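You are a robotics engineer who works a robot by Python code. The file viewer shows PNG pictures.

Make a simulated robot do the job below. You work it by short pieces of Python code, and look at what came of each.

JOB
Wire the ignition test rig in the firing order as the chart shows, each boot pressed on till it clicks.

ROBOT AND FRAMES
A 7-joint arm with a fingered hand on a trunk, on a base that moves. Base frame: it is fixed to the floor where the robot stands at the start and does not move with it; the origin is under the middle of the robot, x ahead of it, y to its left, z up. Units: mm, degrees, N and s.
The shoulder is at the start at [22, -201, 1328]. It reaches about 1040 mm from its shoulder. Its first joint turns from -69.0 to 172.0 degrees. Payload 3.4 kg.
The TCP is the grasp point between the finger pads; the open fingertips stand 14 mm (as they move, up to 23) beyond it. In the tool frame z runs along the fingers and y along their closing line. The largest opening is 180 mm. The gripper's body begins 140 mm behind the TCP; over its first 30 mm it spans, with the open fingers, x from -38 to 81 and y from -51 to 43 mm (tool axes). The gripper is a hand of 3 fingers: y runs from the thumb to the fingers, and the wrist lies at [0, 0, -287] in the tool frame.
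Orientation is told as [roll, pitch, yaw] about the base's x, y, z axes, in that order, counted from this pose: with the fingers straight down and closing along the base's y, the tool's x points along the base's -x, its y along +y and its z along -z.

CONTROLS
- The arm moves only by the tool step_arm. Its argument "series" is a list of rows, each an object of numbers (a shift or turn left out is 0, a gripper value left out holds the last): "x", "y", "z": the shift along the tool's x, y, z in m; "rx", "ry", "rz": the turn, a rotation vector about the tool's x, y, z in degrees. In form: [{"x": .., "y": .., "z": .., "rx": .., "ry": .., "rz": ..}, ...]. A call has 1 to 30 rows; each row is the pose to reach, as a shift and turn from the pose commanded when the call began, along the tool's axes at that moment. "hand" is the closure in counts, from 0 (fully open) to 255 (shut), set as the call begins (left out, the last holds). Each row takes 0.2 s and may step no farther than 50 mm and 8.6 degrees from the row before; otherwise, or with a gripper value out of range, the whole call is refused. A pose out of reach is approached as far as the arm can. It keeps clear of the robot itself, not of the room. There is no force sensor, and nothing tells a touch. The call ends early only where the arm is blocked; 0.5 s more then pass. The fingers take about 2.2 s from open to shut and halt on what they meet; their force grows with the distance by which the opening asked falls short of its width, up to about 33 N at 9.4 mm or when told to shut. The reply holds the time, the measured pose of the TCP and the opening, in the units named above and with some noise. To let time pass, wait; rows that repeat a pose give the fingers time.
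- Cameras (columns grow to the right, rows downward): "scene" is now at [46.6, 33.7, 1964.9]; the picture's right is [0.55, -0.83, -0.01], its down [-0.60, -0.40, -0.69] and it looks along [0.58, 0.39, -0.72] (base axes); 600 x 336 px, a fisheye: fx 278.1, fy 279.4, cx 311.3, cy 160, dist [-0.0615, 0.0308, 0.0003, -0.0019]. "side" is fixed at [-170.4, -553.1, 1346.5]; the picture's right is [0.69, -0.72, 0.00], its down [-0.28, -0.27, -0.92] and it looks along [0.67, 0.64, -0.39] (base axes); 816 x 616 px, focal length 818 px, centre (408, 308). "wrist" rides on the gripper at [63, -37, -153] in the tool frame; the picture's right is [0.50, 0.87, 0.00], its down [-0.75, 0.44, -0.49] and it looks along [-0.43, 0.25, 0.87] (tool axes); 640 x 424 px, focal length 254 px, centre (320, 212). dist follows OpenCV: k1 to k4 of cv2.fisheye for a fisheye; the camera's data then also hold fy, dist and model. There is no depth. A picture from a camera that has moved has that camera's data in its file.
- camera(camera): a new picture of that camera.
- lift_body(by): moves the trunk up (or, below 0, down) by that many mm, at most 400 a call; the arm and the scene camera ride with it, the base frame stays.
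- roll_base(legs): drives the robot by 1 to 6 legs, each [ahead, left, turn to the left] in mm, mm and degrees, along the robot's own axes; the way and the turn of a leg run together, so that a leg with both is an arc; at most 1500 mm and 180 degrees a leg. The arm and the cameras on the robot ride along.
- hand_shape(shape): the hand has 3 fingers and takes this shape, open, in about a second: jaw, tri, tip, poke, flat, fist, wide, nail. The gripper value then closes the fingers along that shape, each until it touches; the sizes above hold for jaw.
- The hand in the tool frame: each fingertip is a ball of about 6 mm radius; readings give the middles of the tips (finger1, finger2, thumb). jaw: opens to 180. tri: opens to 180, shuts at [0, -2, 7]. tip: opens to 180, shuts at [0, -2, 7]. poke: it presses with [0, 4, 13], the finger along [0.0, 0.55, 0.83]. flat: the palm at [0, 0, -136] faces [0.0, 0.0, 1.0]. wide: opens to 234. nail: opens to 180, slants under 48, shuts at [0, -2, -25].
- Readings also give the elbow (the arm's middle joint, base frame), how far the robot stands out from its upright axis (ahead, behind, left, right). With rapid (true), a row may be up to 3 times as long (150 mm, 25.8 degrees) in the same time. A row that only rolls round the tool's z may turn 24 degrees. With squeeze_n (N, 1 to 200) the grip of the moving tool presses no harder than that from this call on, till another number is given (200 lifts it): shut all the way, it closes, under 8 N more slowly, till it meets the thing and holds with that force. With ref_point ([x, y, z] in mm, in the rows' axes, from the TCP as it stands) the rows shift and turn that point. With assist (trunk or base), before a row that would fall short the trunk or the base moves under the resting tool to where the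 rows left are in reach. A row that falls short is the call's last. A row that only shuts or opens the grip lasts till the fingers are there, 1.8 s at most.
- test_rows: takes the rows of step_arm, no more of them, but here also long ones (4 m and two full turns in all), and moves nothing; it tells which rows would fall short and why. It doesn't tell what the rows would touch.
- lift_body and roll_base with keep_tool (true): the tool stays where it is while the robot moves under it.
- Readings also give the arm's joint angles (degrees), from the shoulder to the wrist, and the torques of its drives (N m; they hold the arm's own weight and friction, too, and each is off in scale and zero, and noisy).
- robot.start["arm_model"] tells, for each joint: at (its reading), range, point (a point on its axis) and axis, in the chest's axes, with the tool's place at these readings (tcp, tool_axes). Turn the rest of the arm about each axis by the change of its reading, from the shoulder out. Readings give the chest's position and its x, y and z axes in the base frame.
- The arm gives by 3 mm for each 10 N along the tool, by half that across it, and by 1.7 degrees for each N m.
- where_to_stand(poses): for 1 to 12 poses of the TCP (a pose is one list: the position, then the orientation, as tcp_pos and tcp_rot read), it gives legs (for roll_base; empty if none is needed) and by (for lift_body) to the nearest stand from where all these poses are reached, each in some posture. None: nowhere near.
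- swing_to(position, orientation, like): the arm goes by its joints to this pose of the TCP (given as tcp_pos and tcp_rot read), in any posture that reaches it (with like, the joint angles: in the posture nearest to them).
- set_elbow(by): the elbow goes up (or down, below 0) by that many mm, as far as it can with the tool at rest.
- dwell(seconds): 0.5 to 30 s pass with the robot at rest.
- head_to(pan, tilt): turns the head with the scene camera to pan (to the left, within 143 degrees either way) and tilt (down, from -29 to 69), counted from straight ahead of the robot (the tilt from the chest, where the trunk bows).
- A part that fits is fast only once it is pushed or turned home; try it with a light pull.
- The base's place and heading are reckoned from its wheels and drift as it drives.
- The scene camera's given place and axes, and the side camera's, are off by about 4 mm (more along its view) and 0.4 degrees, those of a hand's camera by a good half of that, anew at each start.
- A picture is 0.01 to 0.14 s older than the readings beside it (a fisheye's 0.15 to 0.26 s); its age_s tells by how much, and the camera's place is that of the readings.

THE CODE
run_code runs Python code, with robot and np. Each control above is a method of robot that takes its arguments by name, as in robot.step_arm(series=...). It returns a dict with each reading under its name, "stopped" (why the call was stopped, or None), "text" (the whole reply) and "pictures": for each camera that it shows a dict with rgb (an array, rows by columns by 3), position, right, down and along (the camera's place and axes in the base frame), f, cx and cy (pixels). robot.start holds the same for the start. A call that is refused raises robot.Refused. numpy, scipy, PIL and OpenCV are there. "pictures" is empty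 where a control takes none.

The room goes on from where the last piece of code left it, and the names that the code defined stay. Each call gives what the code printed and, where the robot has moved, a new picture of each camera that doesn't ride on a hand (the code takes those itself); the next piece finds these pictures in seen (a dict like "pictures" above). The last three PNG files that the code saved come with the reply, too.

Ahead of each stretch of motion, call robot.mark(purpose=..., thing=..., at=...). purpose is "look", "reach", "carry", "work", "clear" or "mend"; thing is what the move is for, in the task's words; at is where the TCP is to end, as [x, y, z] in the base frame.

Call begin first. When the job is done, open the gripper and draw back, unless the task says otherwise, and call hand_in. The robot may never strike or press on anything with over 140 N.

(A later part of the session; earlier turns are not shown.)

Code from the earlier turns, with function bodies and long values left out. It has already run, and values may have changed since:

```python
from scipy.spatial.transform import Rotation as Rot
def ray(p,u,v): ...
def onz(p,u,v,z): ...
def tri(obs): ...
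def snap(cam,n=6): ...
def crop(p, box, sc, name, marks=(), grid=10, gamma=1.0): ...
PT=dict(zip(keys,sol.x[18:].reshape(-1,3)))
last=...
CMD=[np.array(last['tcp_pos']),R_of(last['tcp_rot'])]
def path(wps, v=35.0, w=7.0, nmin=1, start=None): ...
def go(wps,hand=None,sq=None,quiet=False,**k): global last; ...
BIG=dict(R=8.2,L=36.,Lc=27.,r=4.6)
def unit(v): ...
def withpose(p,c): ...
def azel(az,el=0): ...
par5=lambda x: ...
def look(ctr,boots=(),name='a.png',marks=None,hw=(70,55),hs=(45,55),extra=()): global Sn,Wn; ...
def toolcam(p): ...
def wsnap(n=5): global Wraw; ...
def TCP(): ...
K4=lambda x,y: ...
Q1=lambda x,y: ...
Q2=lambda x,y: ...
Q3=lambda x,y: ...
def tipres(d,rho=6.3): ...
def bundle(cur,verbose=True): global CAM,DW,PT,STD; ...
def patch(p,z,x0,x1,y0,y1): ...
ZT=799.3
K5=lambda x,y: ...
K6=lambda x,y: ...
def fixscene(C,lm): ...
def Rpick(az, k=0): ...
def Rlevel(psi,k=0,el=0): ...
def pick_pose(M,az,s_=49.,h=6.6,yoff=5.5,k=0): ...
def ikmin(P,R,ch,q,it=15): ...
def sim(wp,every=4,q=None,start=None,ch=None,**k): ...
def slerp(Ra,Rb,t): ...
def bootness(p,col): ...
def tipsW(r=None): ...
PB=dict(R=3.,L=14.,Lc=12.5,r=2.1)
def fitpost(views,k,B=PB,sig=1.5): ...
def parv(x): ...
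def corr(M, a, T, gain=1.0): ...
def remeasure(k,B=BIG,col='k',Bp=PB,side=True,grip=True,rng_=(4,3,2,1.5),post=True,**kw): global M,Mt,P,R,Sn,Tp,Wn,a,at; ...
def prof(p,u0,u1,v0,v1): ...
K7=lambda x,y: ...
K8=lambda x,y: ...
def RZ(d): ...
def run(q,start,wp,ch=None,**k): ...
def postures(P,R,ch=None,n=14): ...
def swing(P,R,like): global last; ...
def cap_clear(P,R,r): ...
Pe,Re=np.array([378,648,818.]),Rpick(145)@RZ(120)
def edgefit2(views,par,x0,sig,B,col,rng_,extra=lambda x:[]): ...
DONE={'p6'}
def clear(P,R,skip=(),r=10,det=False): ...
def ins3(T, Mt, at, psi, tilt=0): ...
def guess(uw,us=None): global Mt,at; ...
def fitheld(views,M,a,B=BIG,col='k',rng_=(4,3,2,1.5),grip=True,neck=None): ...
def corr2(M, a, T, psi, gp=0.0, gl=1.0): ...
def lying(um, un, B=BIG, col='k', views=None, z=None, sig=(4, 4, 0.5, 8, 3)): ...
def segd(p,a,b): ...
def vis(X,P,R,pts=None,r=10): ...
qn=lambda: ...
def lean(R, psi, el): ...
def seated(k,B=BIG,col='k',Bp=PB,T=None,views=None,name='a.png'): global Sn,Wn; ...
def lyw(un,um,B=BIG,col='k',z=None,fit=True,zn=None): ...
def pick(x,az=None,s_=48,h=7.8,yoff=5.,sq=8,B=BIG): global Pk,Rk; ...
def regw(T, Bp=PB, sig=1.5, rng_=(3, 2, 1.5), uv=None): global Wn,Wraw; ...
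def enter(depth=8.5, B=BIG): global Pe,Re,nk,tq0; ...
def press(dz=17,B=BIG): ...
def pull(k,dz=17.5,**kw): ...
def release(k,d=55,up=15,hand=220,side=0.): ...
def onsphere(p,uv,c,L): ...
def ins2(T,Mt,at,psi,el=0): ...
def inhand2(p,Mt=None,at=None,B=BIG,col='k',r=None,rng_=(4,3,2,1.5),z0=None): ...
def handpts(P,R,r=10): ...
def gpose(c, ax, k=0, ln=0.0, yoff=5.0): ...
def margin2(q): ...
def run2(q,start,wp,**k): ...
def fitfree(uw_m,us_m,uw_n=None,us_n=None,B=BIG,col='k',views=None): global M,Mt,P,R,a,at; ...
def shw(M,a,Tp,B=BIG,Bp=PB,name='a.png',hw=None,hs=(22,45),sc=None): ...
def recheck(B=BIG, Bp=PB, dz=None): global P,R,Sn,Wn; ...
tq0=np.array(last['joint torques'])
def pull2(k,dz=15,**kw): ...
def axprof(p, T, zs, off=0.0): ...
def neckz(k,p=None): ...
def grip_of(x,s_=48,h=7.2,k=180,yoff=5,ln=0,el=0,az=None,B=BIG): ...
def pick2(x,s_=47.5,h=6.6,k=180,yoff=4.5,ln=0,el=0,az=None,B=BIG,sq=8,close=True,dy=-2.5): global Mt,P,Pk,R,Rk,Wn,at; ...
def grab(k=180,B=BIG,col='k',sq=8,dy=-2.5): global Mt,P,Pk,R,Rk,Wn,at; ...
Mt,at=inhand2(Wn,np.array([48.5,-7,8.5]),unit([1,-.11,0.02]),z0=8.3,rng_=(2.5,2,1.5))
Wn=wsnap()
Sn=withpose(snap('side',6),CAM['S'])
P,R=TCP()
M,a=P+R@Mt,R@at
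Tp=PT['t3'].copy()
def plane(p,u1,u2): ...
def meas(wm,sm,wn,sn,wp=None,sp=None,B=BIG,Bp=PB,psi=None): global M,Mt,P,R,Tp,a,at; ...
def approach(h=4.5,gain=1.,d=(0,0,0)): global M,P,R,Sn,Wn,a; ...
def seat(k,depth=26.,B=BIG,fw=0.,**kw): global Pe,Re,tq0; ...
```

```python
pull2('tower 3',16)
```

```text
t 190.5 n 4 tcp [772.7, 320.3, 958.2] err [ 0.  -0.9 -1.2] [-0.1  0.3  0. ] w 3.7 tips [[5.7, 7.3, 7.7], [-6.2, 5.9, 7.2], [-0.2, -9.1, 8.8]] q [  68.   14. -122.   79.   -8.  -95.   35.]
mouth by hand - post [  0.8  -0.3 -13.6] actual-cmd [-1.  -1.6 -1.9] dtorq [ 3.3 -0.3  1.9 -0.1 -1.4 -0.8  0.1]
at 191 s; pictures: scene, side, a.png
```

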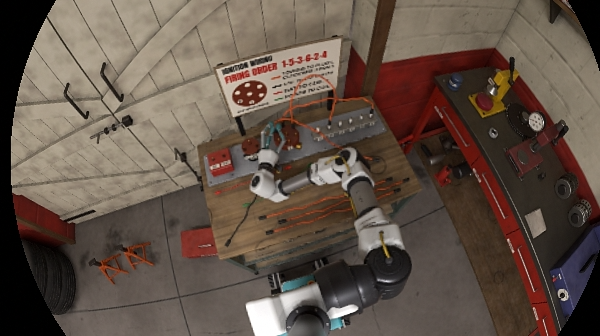

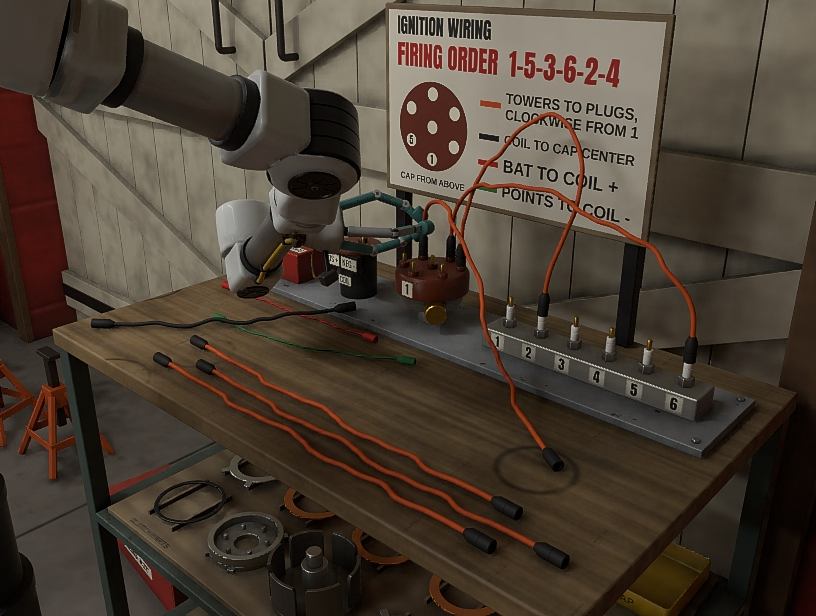

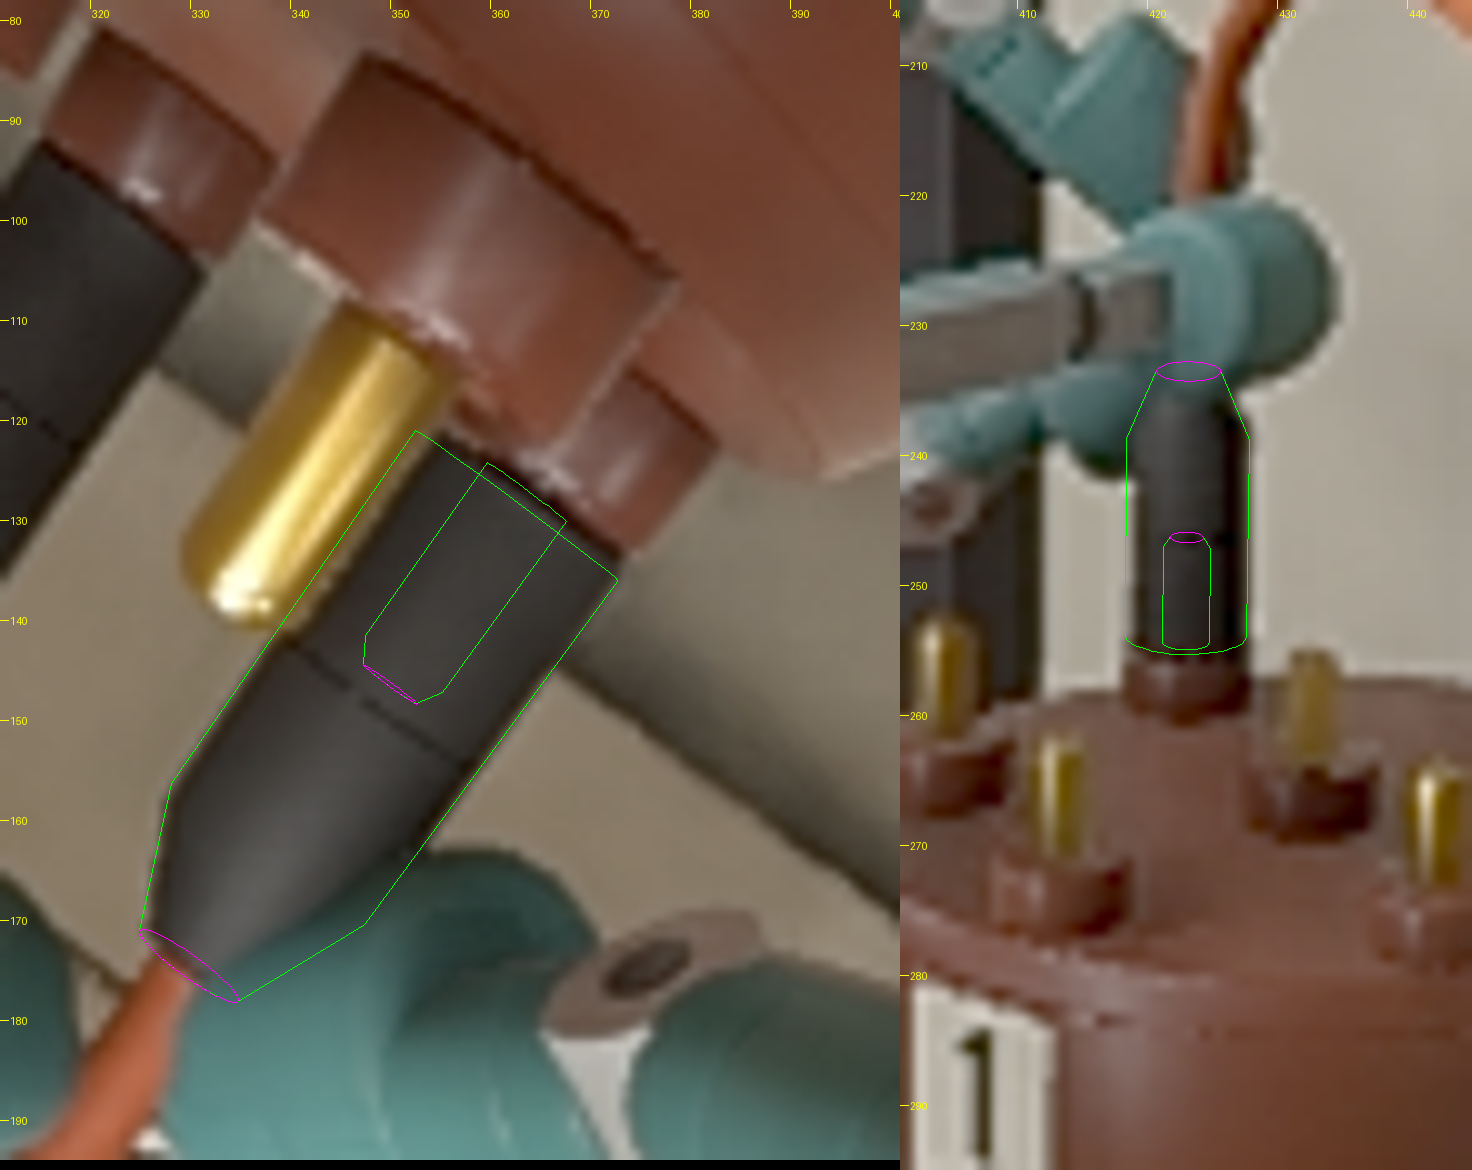

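```python
release('t3')
Sn=withpose(snap('side',10),CAM['S']);print({k:neckz(k) for k in DONE})
crop(Sn,[510,410,590,490],12,'b.png',gamma=.7,grid=10)
```

```text
t 191.9 n 3 tcp [772.3, 321.7, 960.2] err [-0.4  0.5  2.3] [-0.2  0.1 -0.1] w 24.5 tips [[16.0, 9.4, 6.4], [-16.3, 9.8, 6.9], [0.4, -19.3, 7.2]] q [  68.   14. -122.   79.   -8.  -95.   35.]
t 193.2 n 4 tcp [721.9, 342.4, 979.5] err [-0.3 -0.  -0.2] [-0.2  0.3 -0.1] w 24.3 tips [[16.3, 9.5, 8.1], [-16.3, 9.8, 6.9], [0.4, -19.3, 7.2]] q [  68.   16. -120.   89.   -9. -104.   32.]
{'t6': np.float64(22.4), 't2': np.float64(21.3), 'p6': np.float64(22.4), 't3': np.float64(22.7), 'p2': np.float64(22.5)}
at 193 s; pictures: scene, side, b.png
```

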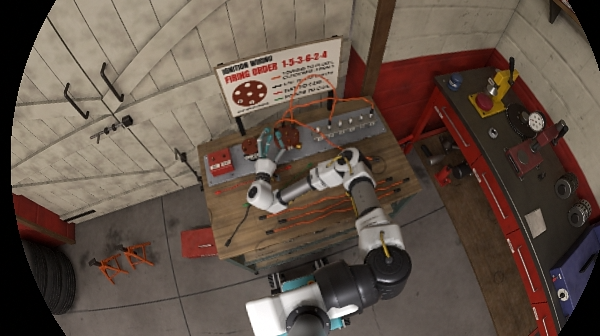

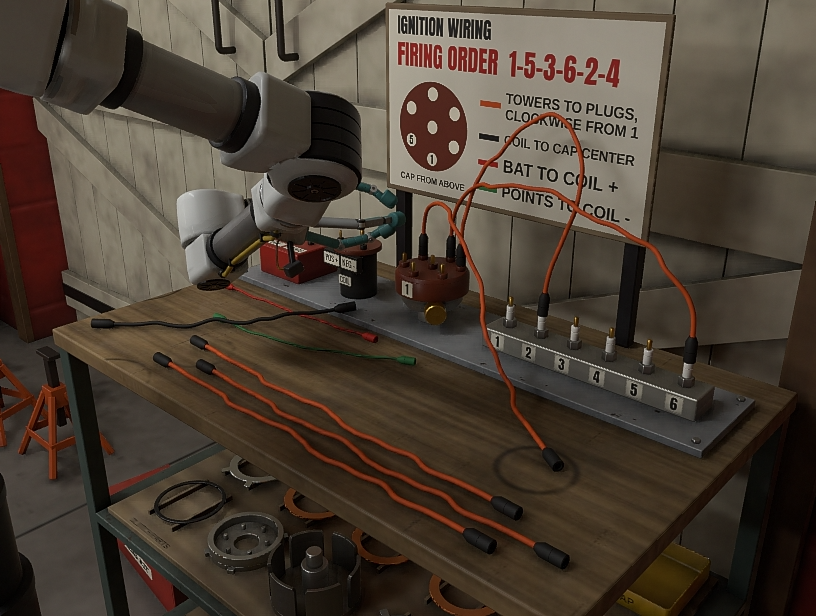

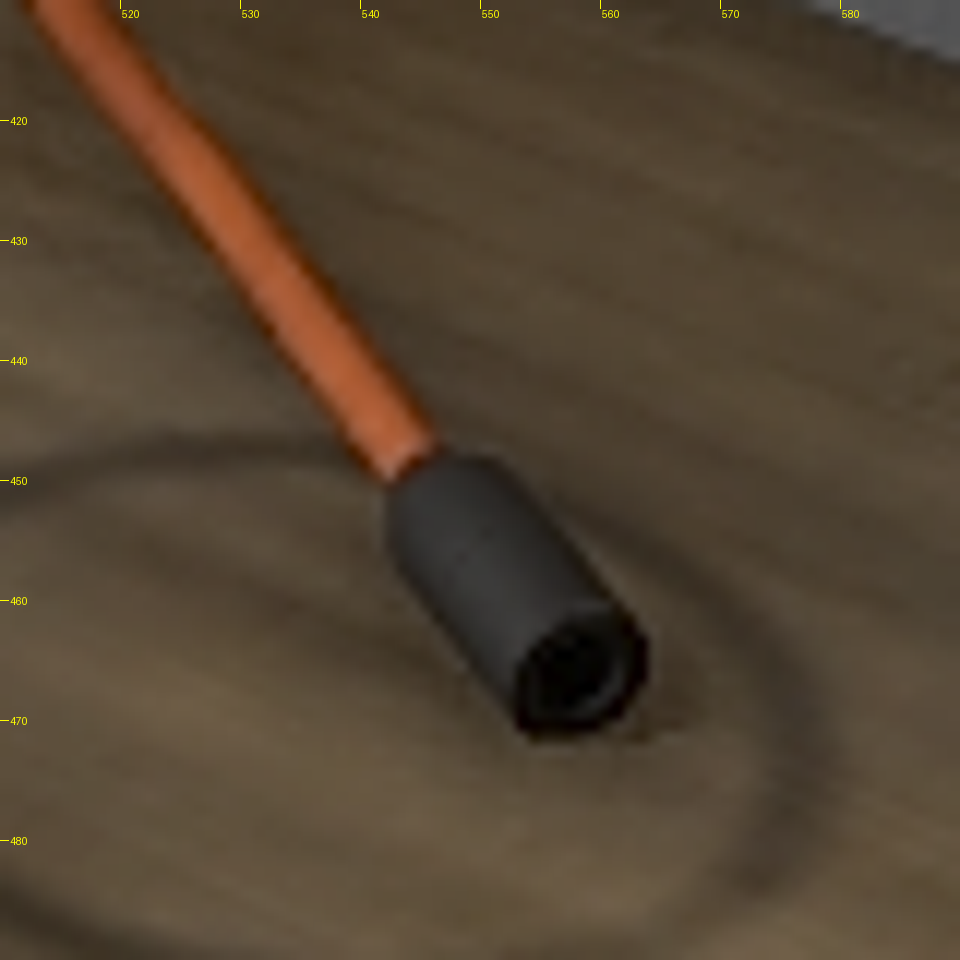

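```python
def lying2(um,un,B=BIG):
    m=onz(Sn,*um,ZT+B['R']);n=onsphere(Sn,un,m,B['L']);n=min(n,key=lambda v:abs(v[2]-m[2]));d=unit(m-n)
    x=np.r_[m,np.degrees(np.arctan2(d[1],d[0])),np.degrees(np.arcsin(d[2]))];print('boot',x,'neck',n);return x
xcR=lying2((558.3,466.3),(544.8,449.6))
Pk,Rk=grip_of(xcR,h=8);Pv=Pk+[0,0,28]
Rm=slerp(CMD[1],Rk,.5);print('turn',np.degrees(Rot.from_matrix(CMD[1].T@Rk).magnitude()),Rm[:,2],Rm[:,0])
for ps,el in ((None,0),(-30,55),(-15,58),(0,58)):
    wp1=[(np.array([600,190,985.]),Rm if ps is None else lean(Rm,ps,el)),(Pv+[-3,25,60],Rk),(Pv,Rk)]
    q1,o,pts=run2(qn(),CMD,wp1+[(Pk,Rk)]);print(ps,el,q1.round(),o,pts[3].round(),min((clear(p,r)[0][::-1] for p,r in path(wp1))))
```

```text
boot [ 542.3 -117.6  807.  -118.5   -2.8] neck [558.9 -86.9 808.7]
turn 110.69789580336044 [ 0.7  0.  -0.7] [-0.6 -0.5 -0.6]
None 0 [ 101.   56. -145.   88.  100.  -45. -126.] {'mg': 0, 'mx': 14, 'err': 0.0, 'q6': 45, 'ez': 1178, 'tot': 598} [ 289.  -94. 1349.] (29.8, 'table')
-30 55 [  84.   64. -116.   89.   87.  -58. -125.] {'mg': 12, 'mx': 13, 'err': 0.0, 'q6': 58, 'ez': 1176, 'tot': 493} [ 249. -119. 1294.] (29.8, 'table')
-15 58 [  89.   63. -124.   89.   90.  -55. -125.] {'mg': 12, 'mx': 13, 'err': 0.0, 'q6': 55, 'ez': 1177, 'tot': 508} [ 258. -115. 1307.] (29.8, 'table')
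0 58 [  95.   60. -133.   89.   94.  -51. -125.] {'mg': 12, 'mx': 13, 'err': 0.0, 'q6': 51, 'ez': 1177, 'tot': 539} [ 269. -108. 1325.] (29.8, 'table')
at 193 s; pictures: none, as the robot has not moved
```

```python
robot.mark(purpose='reach',thing='free end of the lead from tower 3',at=Pk.round().tolist())
wp1=[(np.array([590,190,985.]),lean(Rm,-30,57)),(Pv+[-3,25,60],Rk),(Pv,Rk)]
go(wp1,hand=218,v=42,w=8)
look(xcR[:3]-azel(xcR[3])*30,boots=[(*par5(xcR),BIG)],hw=(70,65))
```

```text
t 197.6 n 19 tcp [560.5, -73.6, 842.7] err [-0.3 -0.5  0.3] [0.2 0.1 0.2] w 25.2 tips [[17.0, 9.9, 7.9], [-16.7, 8.9, 6.8], [0.4, -19.3, 7.2]] q [  84.   66. -112.   93.   86.  -63. -123.]
at 198 s; pictures: scene, side, a.png
```

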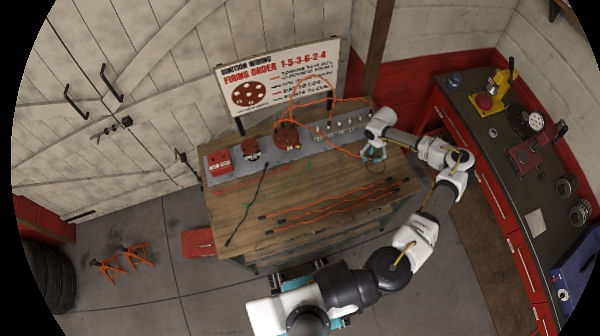

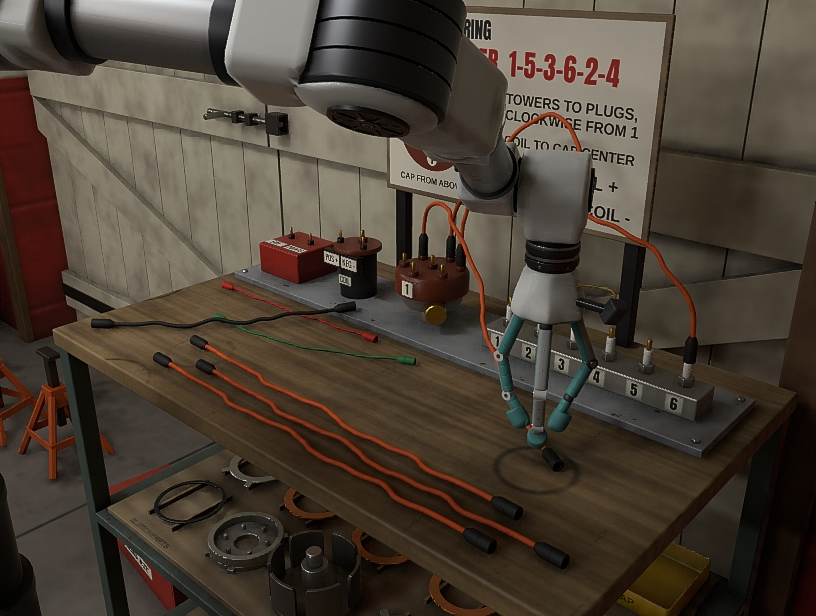

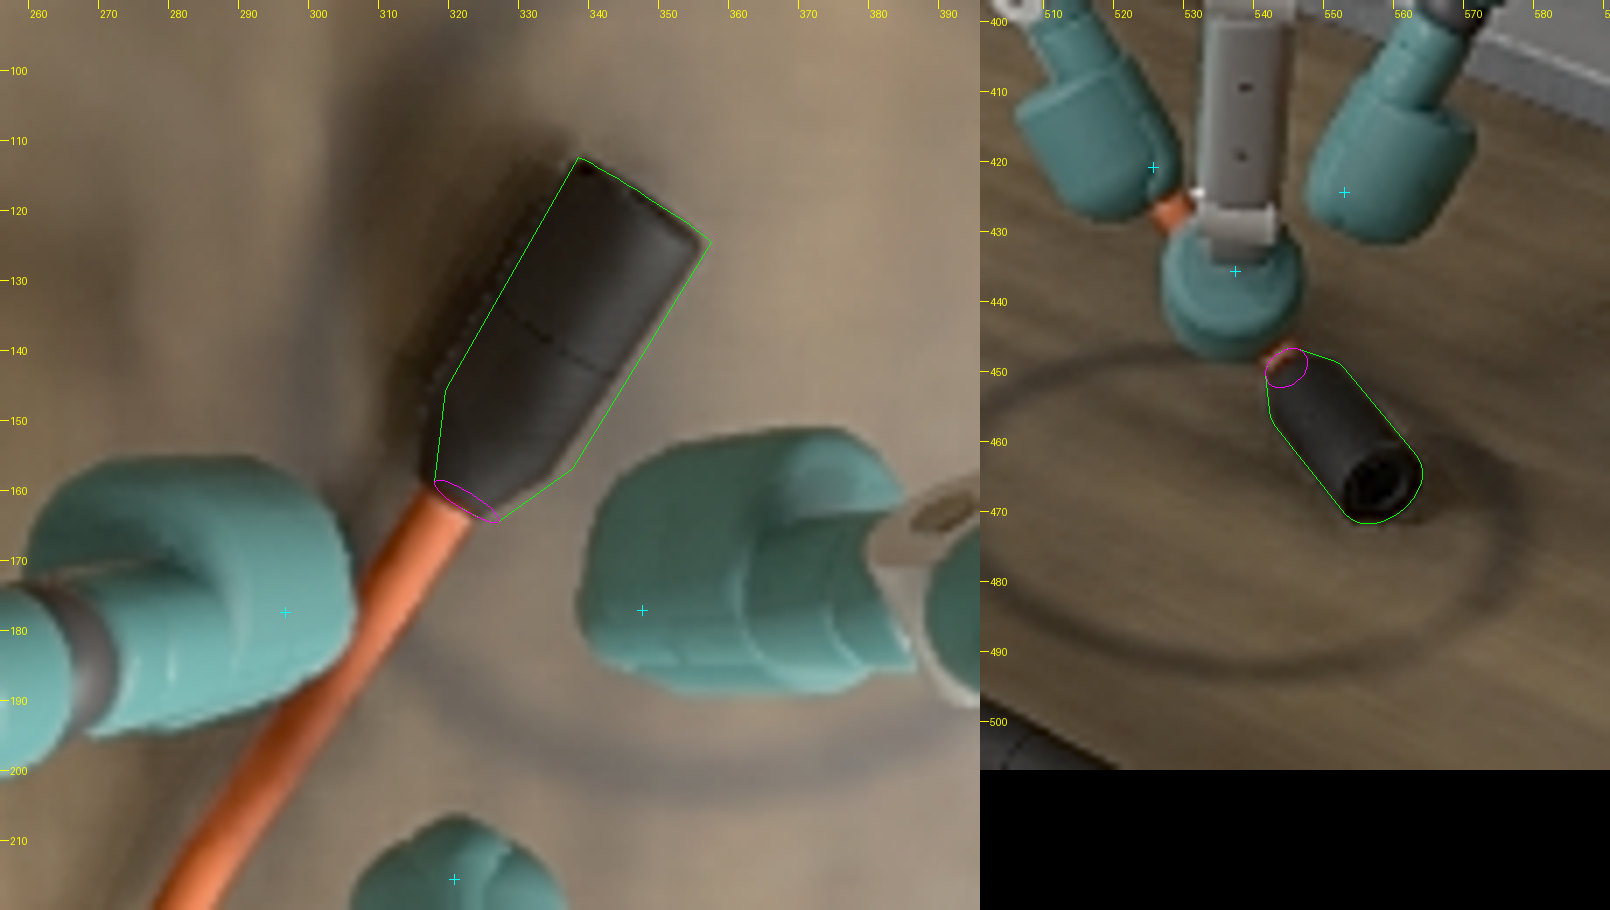

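```python
x=lyw((320.5,162),(347,118.8),fit=False,zn=808.5)
pick2(x,h=7.2,az=-120)
```

```text
neck [560.6 -86.5 808.5] mouth [ 543.1 -117.5  807. ] len 35.6 az -119.5
E [-1.3 -2.2  0.4]
t 198.8 n 4 tcp [564.1, -70.3, 814.6] err [-0.1  0.9  1.4] [0.2 0.2 0. ] w 25.3 tips [[17.1, 9.9, 7.8], [-16.7, 8.9, 6.8], [0.4, -19.3, 7.2]] q [  81.   64. -112.   90.   85.  -60. -122.]
[16.31, 0.86, 7.39, -0.83, -0.85, 0.15, -0.04]
t 200.7 n 9 tcp [566.5, -72.4, 813.9] err [0.1 0.  0.7] [0.3 0.1 0. ] w 3.9 tips [[9.3, 5.5, 7.3], [-7.4, 7.8, 7.9], [-0.2, -8.0, 7.8]] q [  81.   64. -112.   89.   86.  -60. -122.]
edges [111] res 0.17 in hand: mouth [49.5 -6.7  6.7] axis [ 99.3 -11.4  -1.2] at grip [ 0.  -1.   7.3]
[ 0.3 -1.2  2.8] [15.18, 0.49, 7.19, -1.54, -0.7, -0.11, -0.12]
at 201 s; pictures: scene, side, a.png
```

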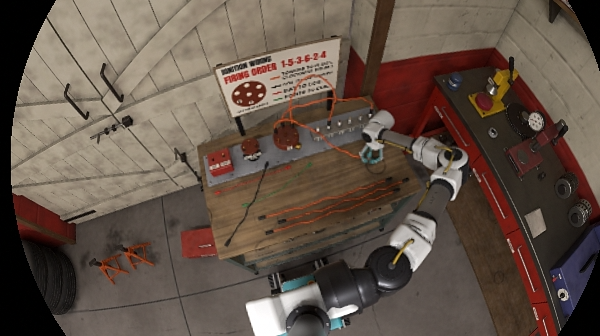

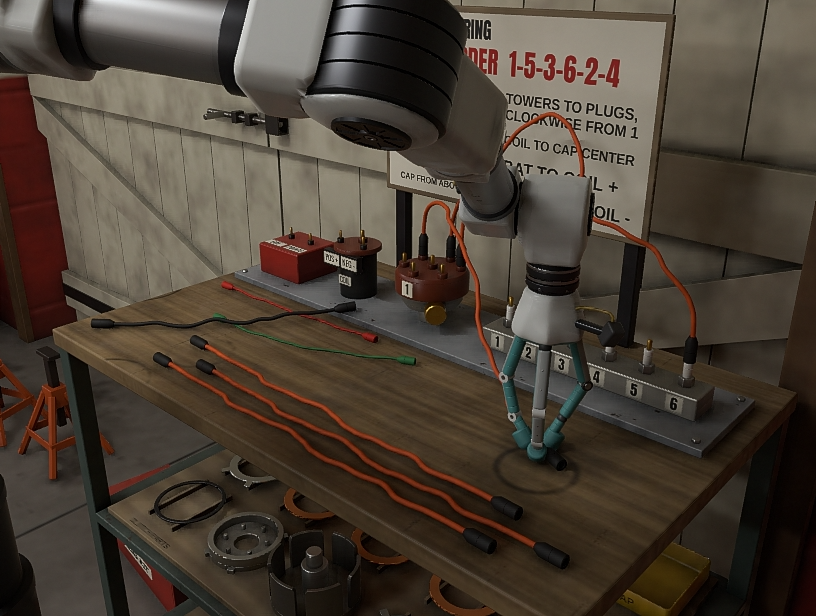

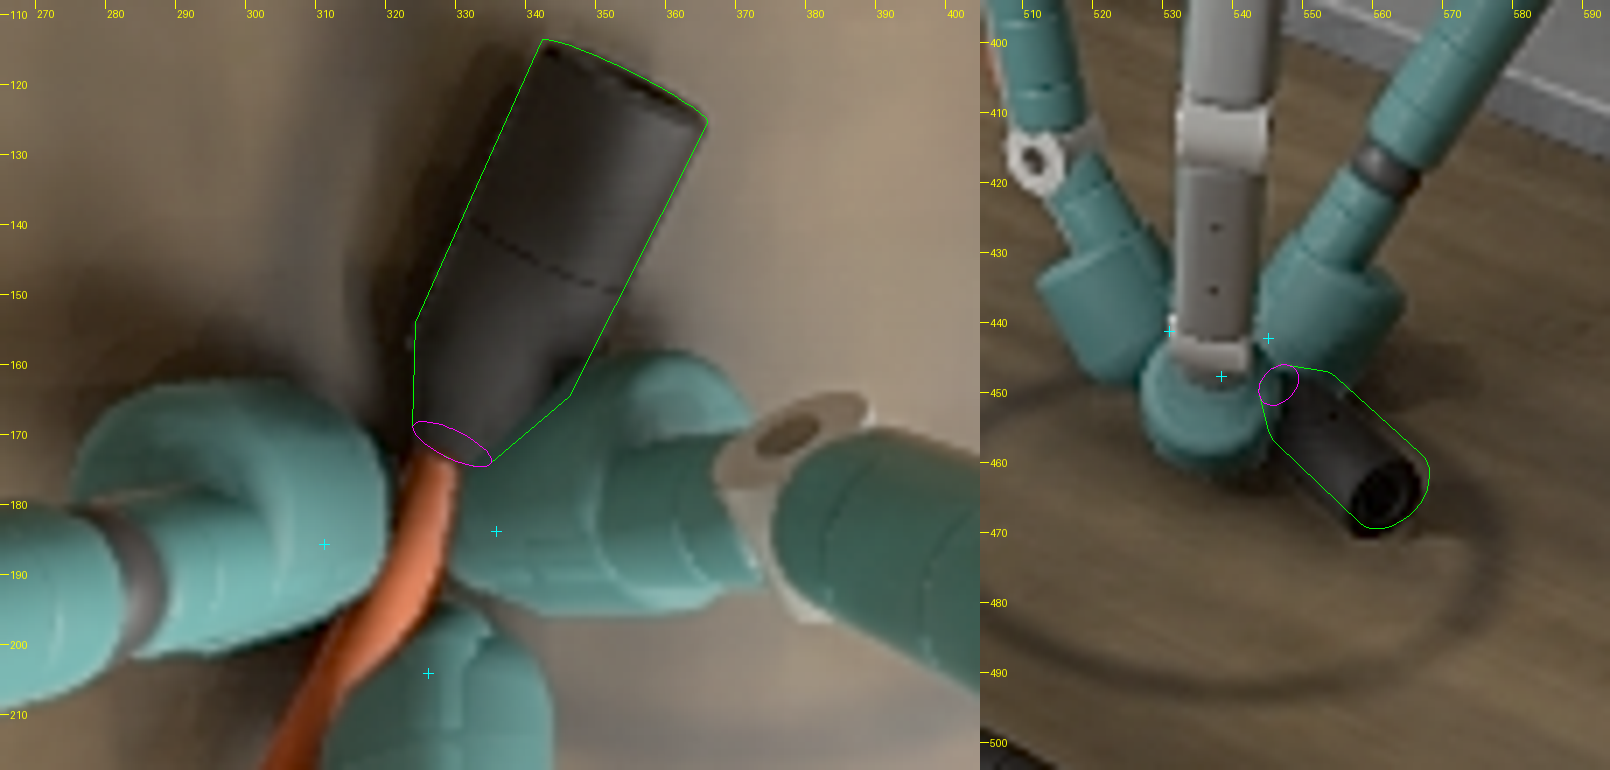

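```python
Mt=np.array([49,-6,9.]);at=unit([1,-.11,.03])
for psi in (-30,-24,-18):
    Ph,Rh=ins3(PT['p3']+[0,0,14],Mt,at,psi,2)
    wp2=[(Pk+[5,5,45],Rk),(np.array([635,-45,935.]),lean(slerp(Rk,Rh,.45),-20,50)),(np.array([715,-2,968.]),slerp(Rk,Rh,.92)),(Ph,Rh)]
    q2,o,pts=run2(qn(),CMD,wp2);print(psi,q2.round(),o,vis(PT['p3']+[0,0,8],Ph,Rh,pts),clear(Ph-[0,0,30],Rh,skip=('p3',),r=17),min((clear(p,r)[0][::-1] for p,r in path(wp2)[3:])))
```

```text
-30 [  54.   48. -101.   82.  -30.  -77.   46.] {'mg': 29, 'mx': 11, 'err': 0.0, 'q6': 52, 'ez': 1158, 'tot': 482} (np.float64(24.8), 145) [('p2', 6.9), ('blk', 33.8), ('p4', 44.1)] (15.6, 'p2')
-24 [  53.   51. -100.   83.  -36.  -70.   48.] {'mg': 29, 'mx': 11, 'err': 0.0, 'q6': 50, 'ez': 1165, 'tot': 485} (np.float64(21.2), 138) [('p2', 11.1), ('blk', 35.7), ('p4', 43.1)] (19.7, 'p2')
-18 [ 52.  55. -99.  83. -43. -63.  52.] {'mg': 29, 'mx': 12, 'err': 0.0, 'q6': 45, 'ez': 1172, 'tot': 497} (np.float64(16.1), 133) [('p2', 15.6), ('blk', 37.1), ('p4', 41.7)] (23.1, 'p2')
at 201 s; pictures: none, as the robot has not moved
```

```python
def hover(k):
    global Wn,Sn,P,R,M,a,Tp
    Wn=wsnap();Sn=withpose(snap('side',6),CAM['S']);P,R=TCP();M,a=P+R@Mt,R@at;Tp=PT[k].copy()
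Ph,Rh=ins3(PT['p3']+[0,0,14],Mt,at,-20,2)
robot.mark(purpose='carry',thing='orange lead boot to plug 3',at=Ph.round().tolist())
wp2=[(Pk+[5,5,45],Rk),(np.array([635,-45,935.]),lean(slerp(Rk,Rh,.45),-20,50)),(np.array([715,-2,968.]),slerp(Rk,Rh,.92)),(Ph,Rh)]
go(wp2,v=24,w=6);hover('p3');shw(M,a,Tp)
```

```text
t 206.3 n 24 tcp [757.5, 11.3, 955.4] err [ 0.   1.5 -0.1] [ 0.1 -0.   0. ] w 2.8 tips [[9.0, 5.1, 7.8], [-3.7, 7.3, 6.6], [-0.2, -8.0, 7.8]] q [  54.   54. -101.   85.  -40.  -67.   50.]
at 206 s; pictures: scene, side, a.png
```

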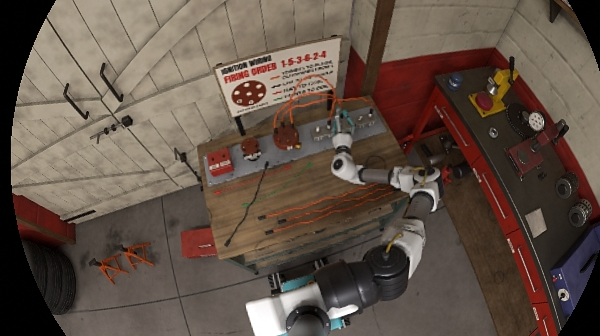

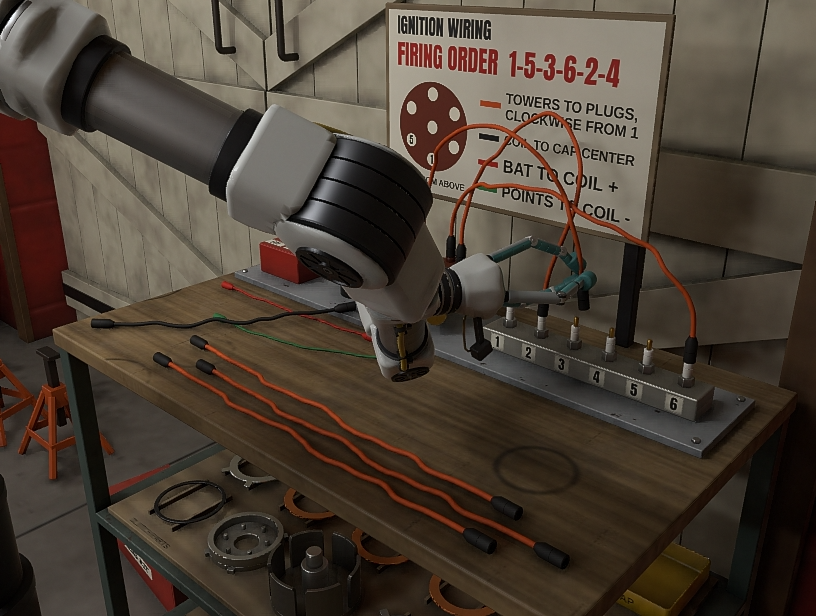

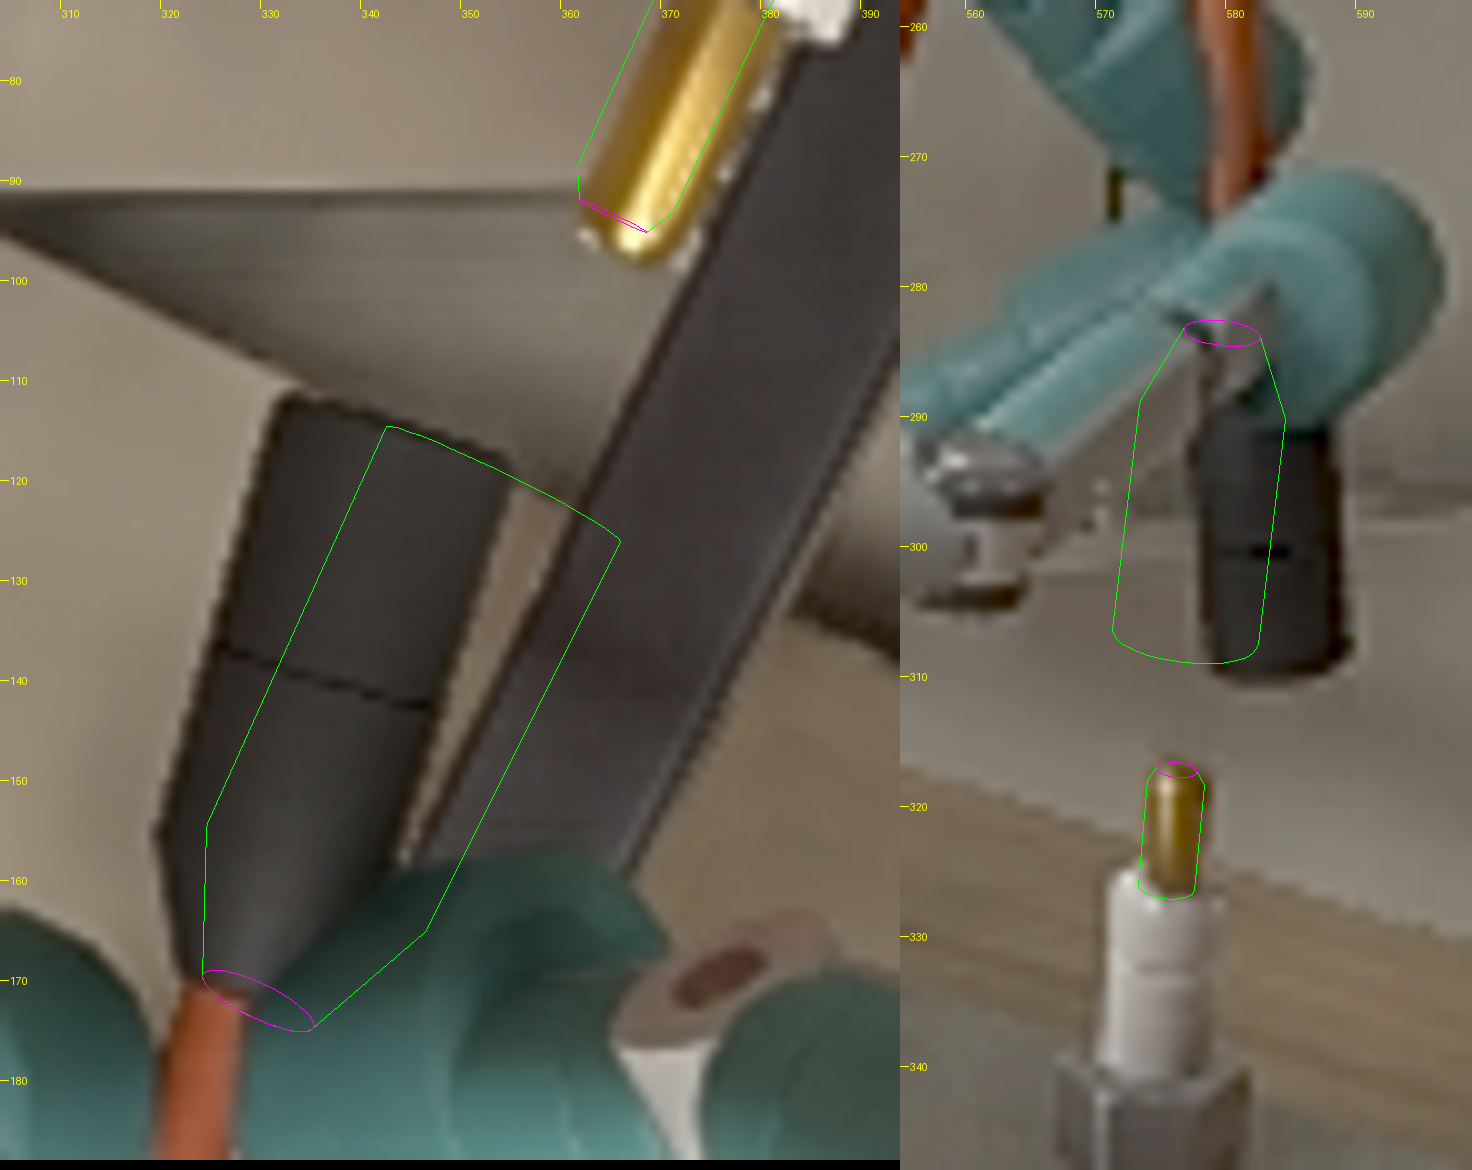

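```python
meas((343.4,114.6),(584.1,308.3),(326.2,171),(583,293),(366.6,97.3),(576.3,317.2))
print(clear(*corr(M,a,Tp+[0,0,-17]),skip=('p3',),r=17))
```

```text
mouth-post [ 4.1 -8.9 14.4] post [763.5   8.2 892.2] res [array([-0.1, -0.8]), array([-0.1, -0.3])] [array([-0.1, -1.9]), array([-0.2, -0.7])] 
lean along/left [ 5.7 -6.6] tool mouth [ 48.2 -12.6  16.2] neck [14.6 -4.7 10.5]
[('p2', 12.1), ('p4', 42.8), ('blk', 45.7)]
at 206 s; pictures: a.png
```

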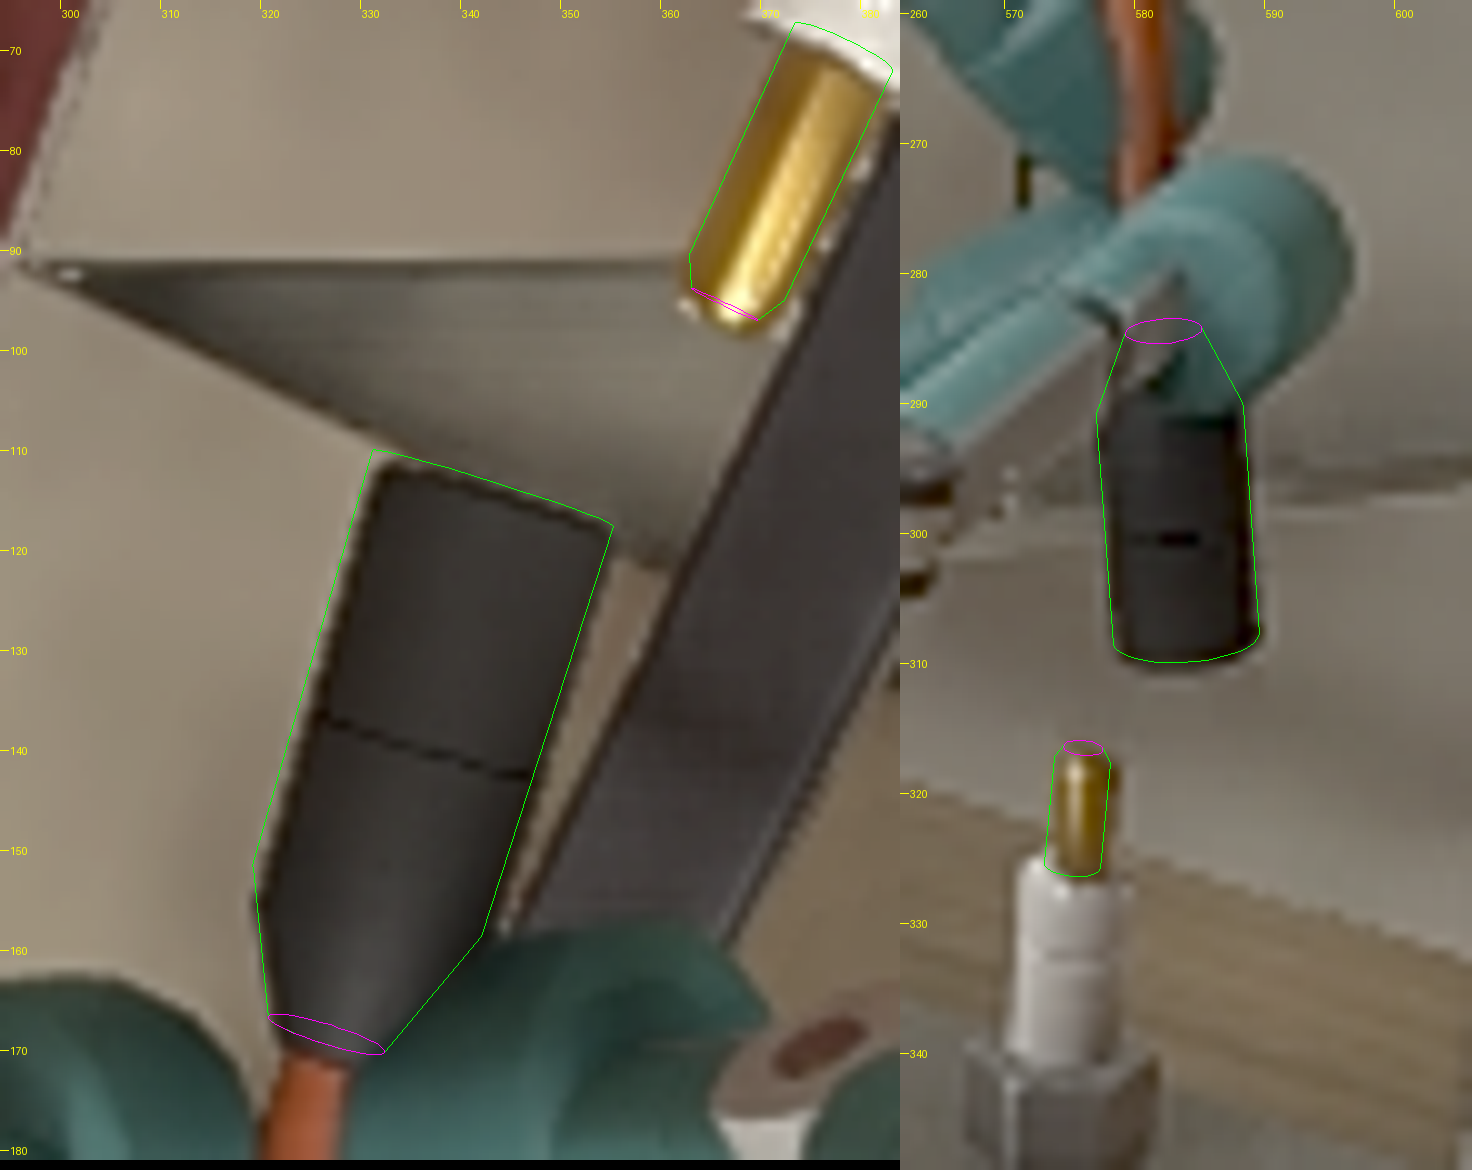

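```python
approach();shw(M,a,Tp)
```

```text
t 207.6 n 4 tcp [756.4, 11.2, 947.4] err [ 0.3 -0.5  0.3] [-0.2 -0.   0. ] w 2.8 tips [[9.0, 5.1, 7.8], [-3.7, 7.3, 6.6], [-0.2, -8.0, 7.8]] q [ 53.  56. -99.  88. -35. -63.  51.]
at 208 s; pictures: scene, side, a.png
```

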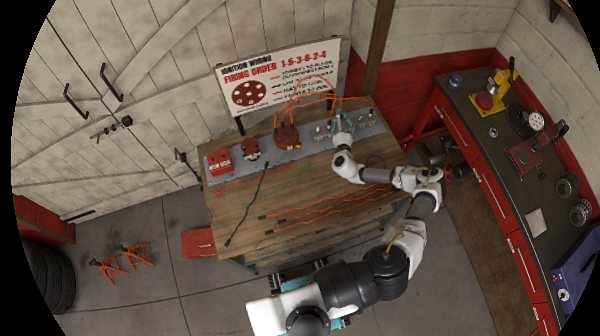

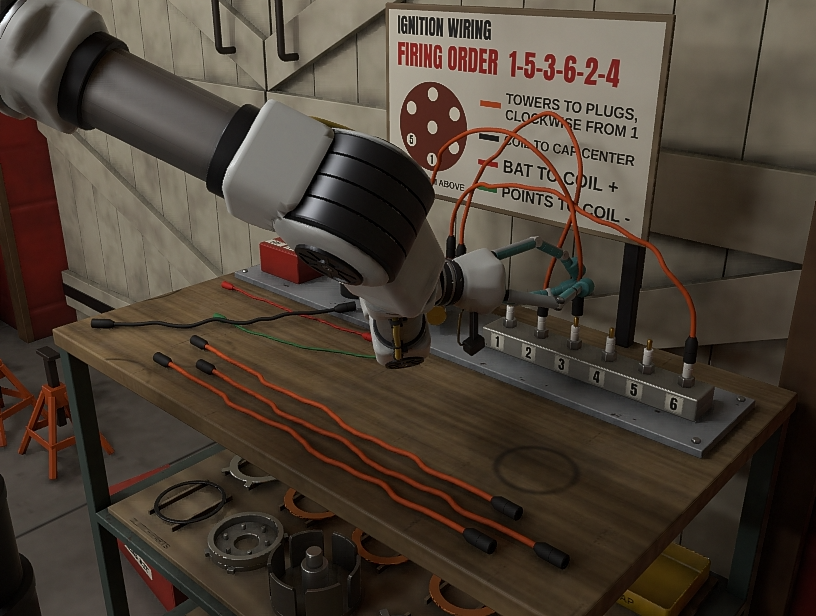

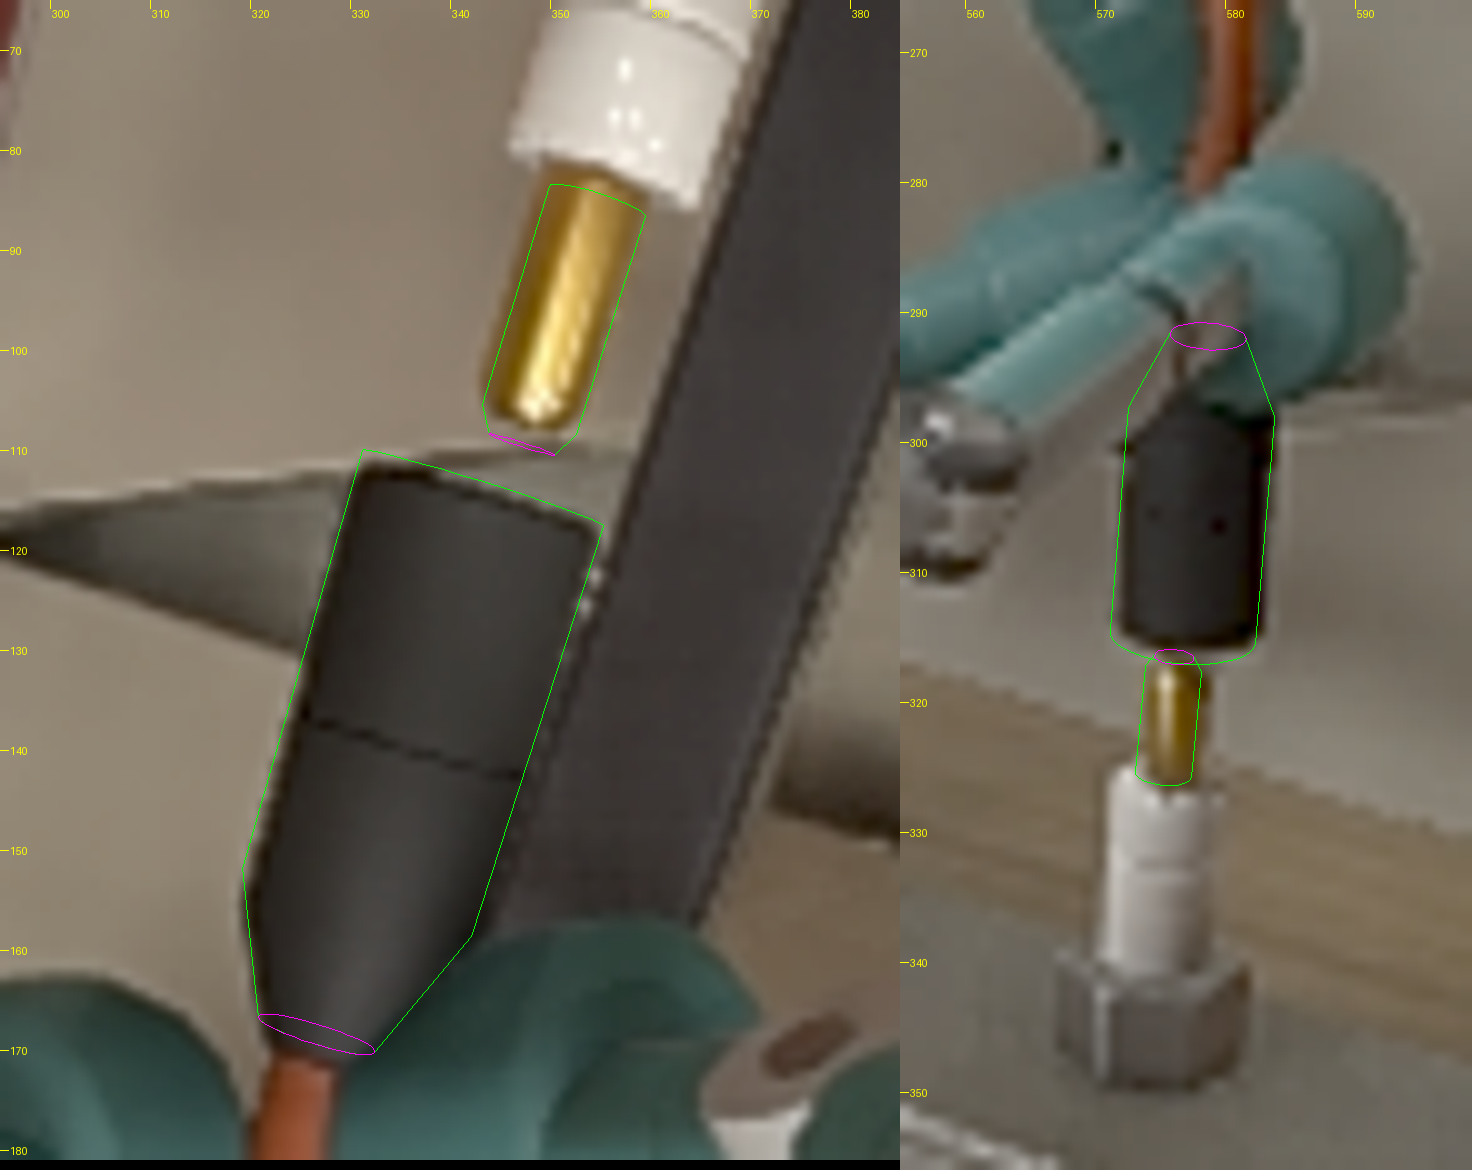

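```python
meas((343,114.6),(577.4,314.2),(326,171),(578.3,300),(348.3,107.2),(576.3,317.2))
seat('plug 3',fw=.3)
```

```text
mouth-post [-0.4 -1.6  5.1] post [764.4   8.3 890.8] res [array([0.1, 0.4]), array([0. , 0.1])] [array([0. , 0.1]), array([0., 0.])] 
lean along/left [ 1.6 -0.2] tool mouth [ 47.5 -12.2  17.5] neck [14.  -4.4 10.9]
t 209.7 n 9 tcp [757.9, 12.1, 925.4] err [ 0.2 -0.7  9.4] [-0.2 -0.8 -0.1] w 2.6 tips [[8.2, 5.6, 8.2], [-4.5, 9.2, 5.9], [-0.2, -8.0, 7.8]] q [  52.   53. -100.   83.  -37.  -62.   56.]
mouth by hand - post [  2.   -2.2 -16.9] actual-cmd [-0.5 -2.4  9. ] dtorq [-10.   -2.5  -8.    0.3   2.5   3.    0. ]
at 210 s; pictures: scene, side, a.png
```

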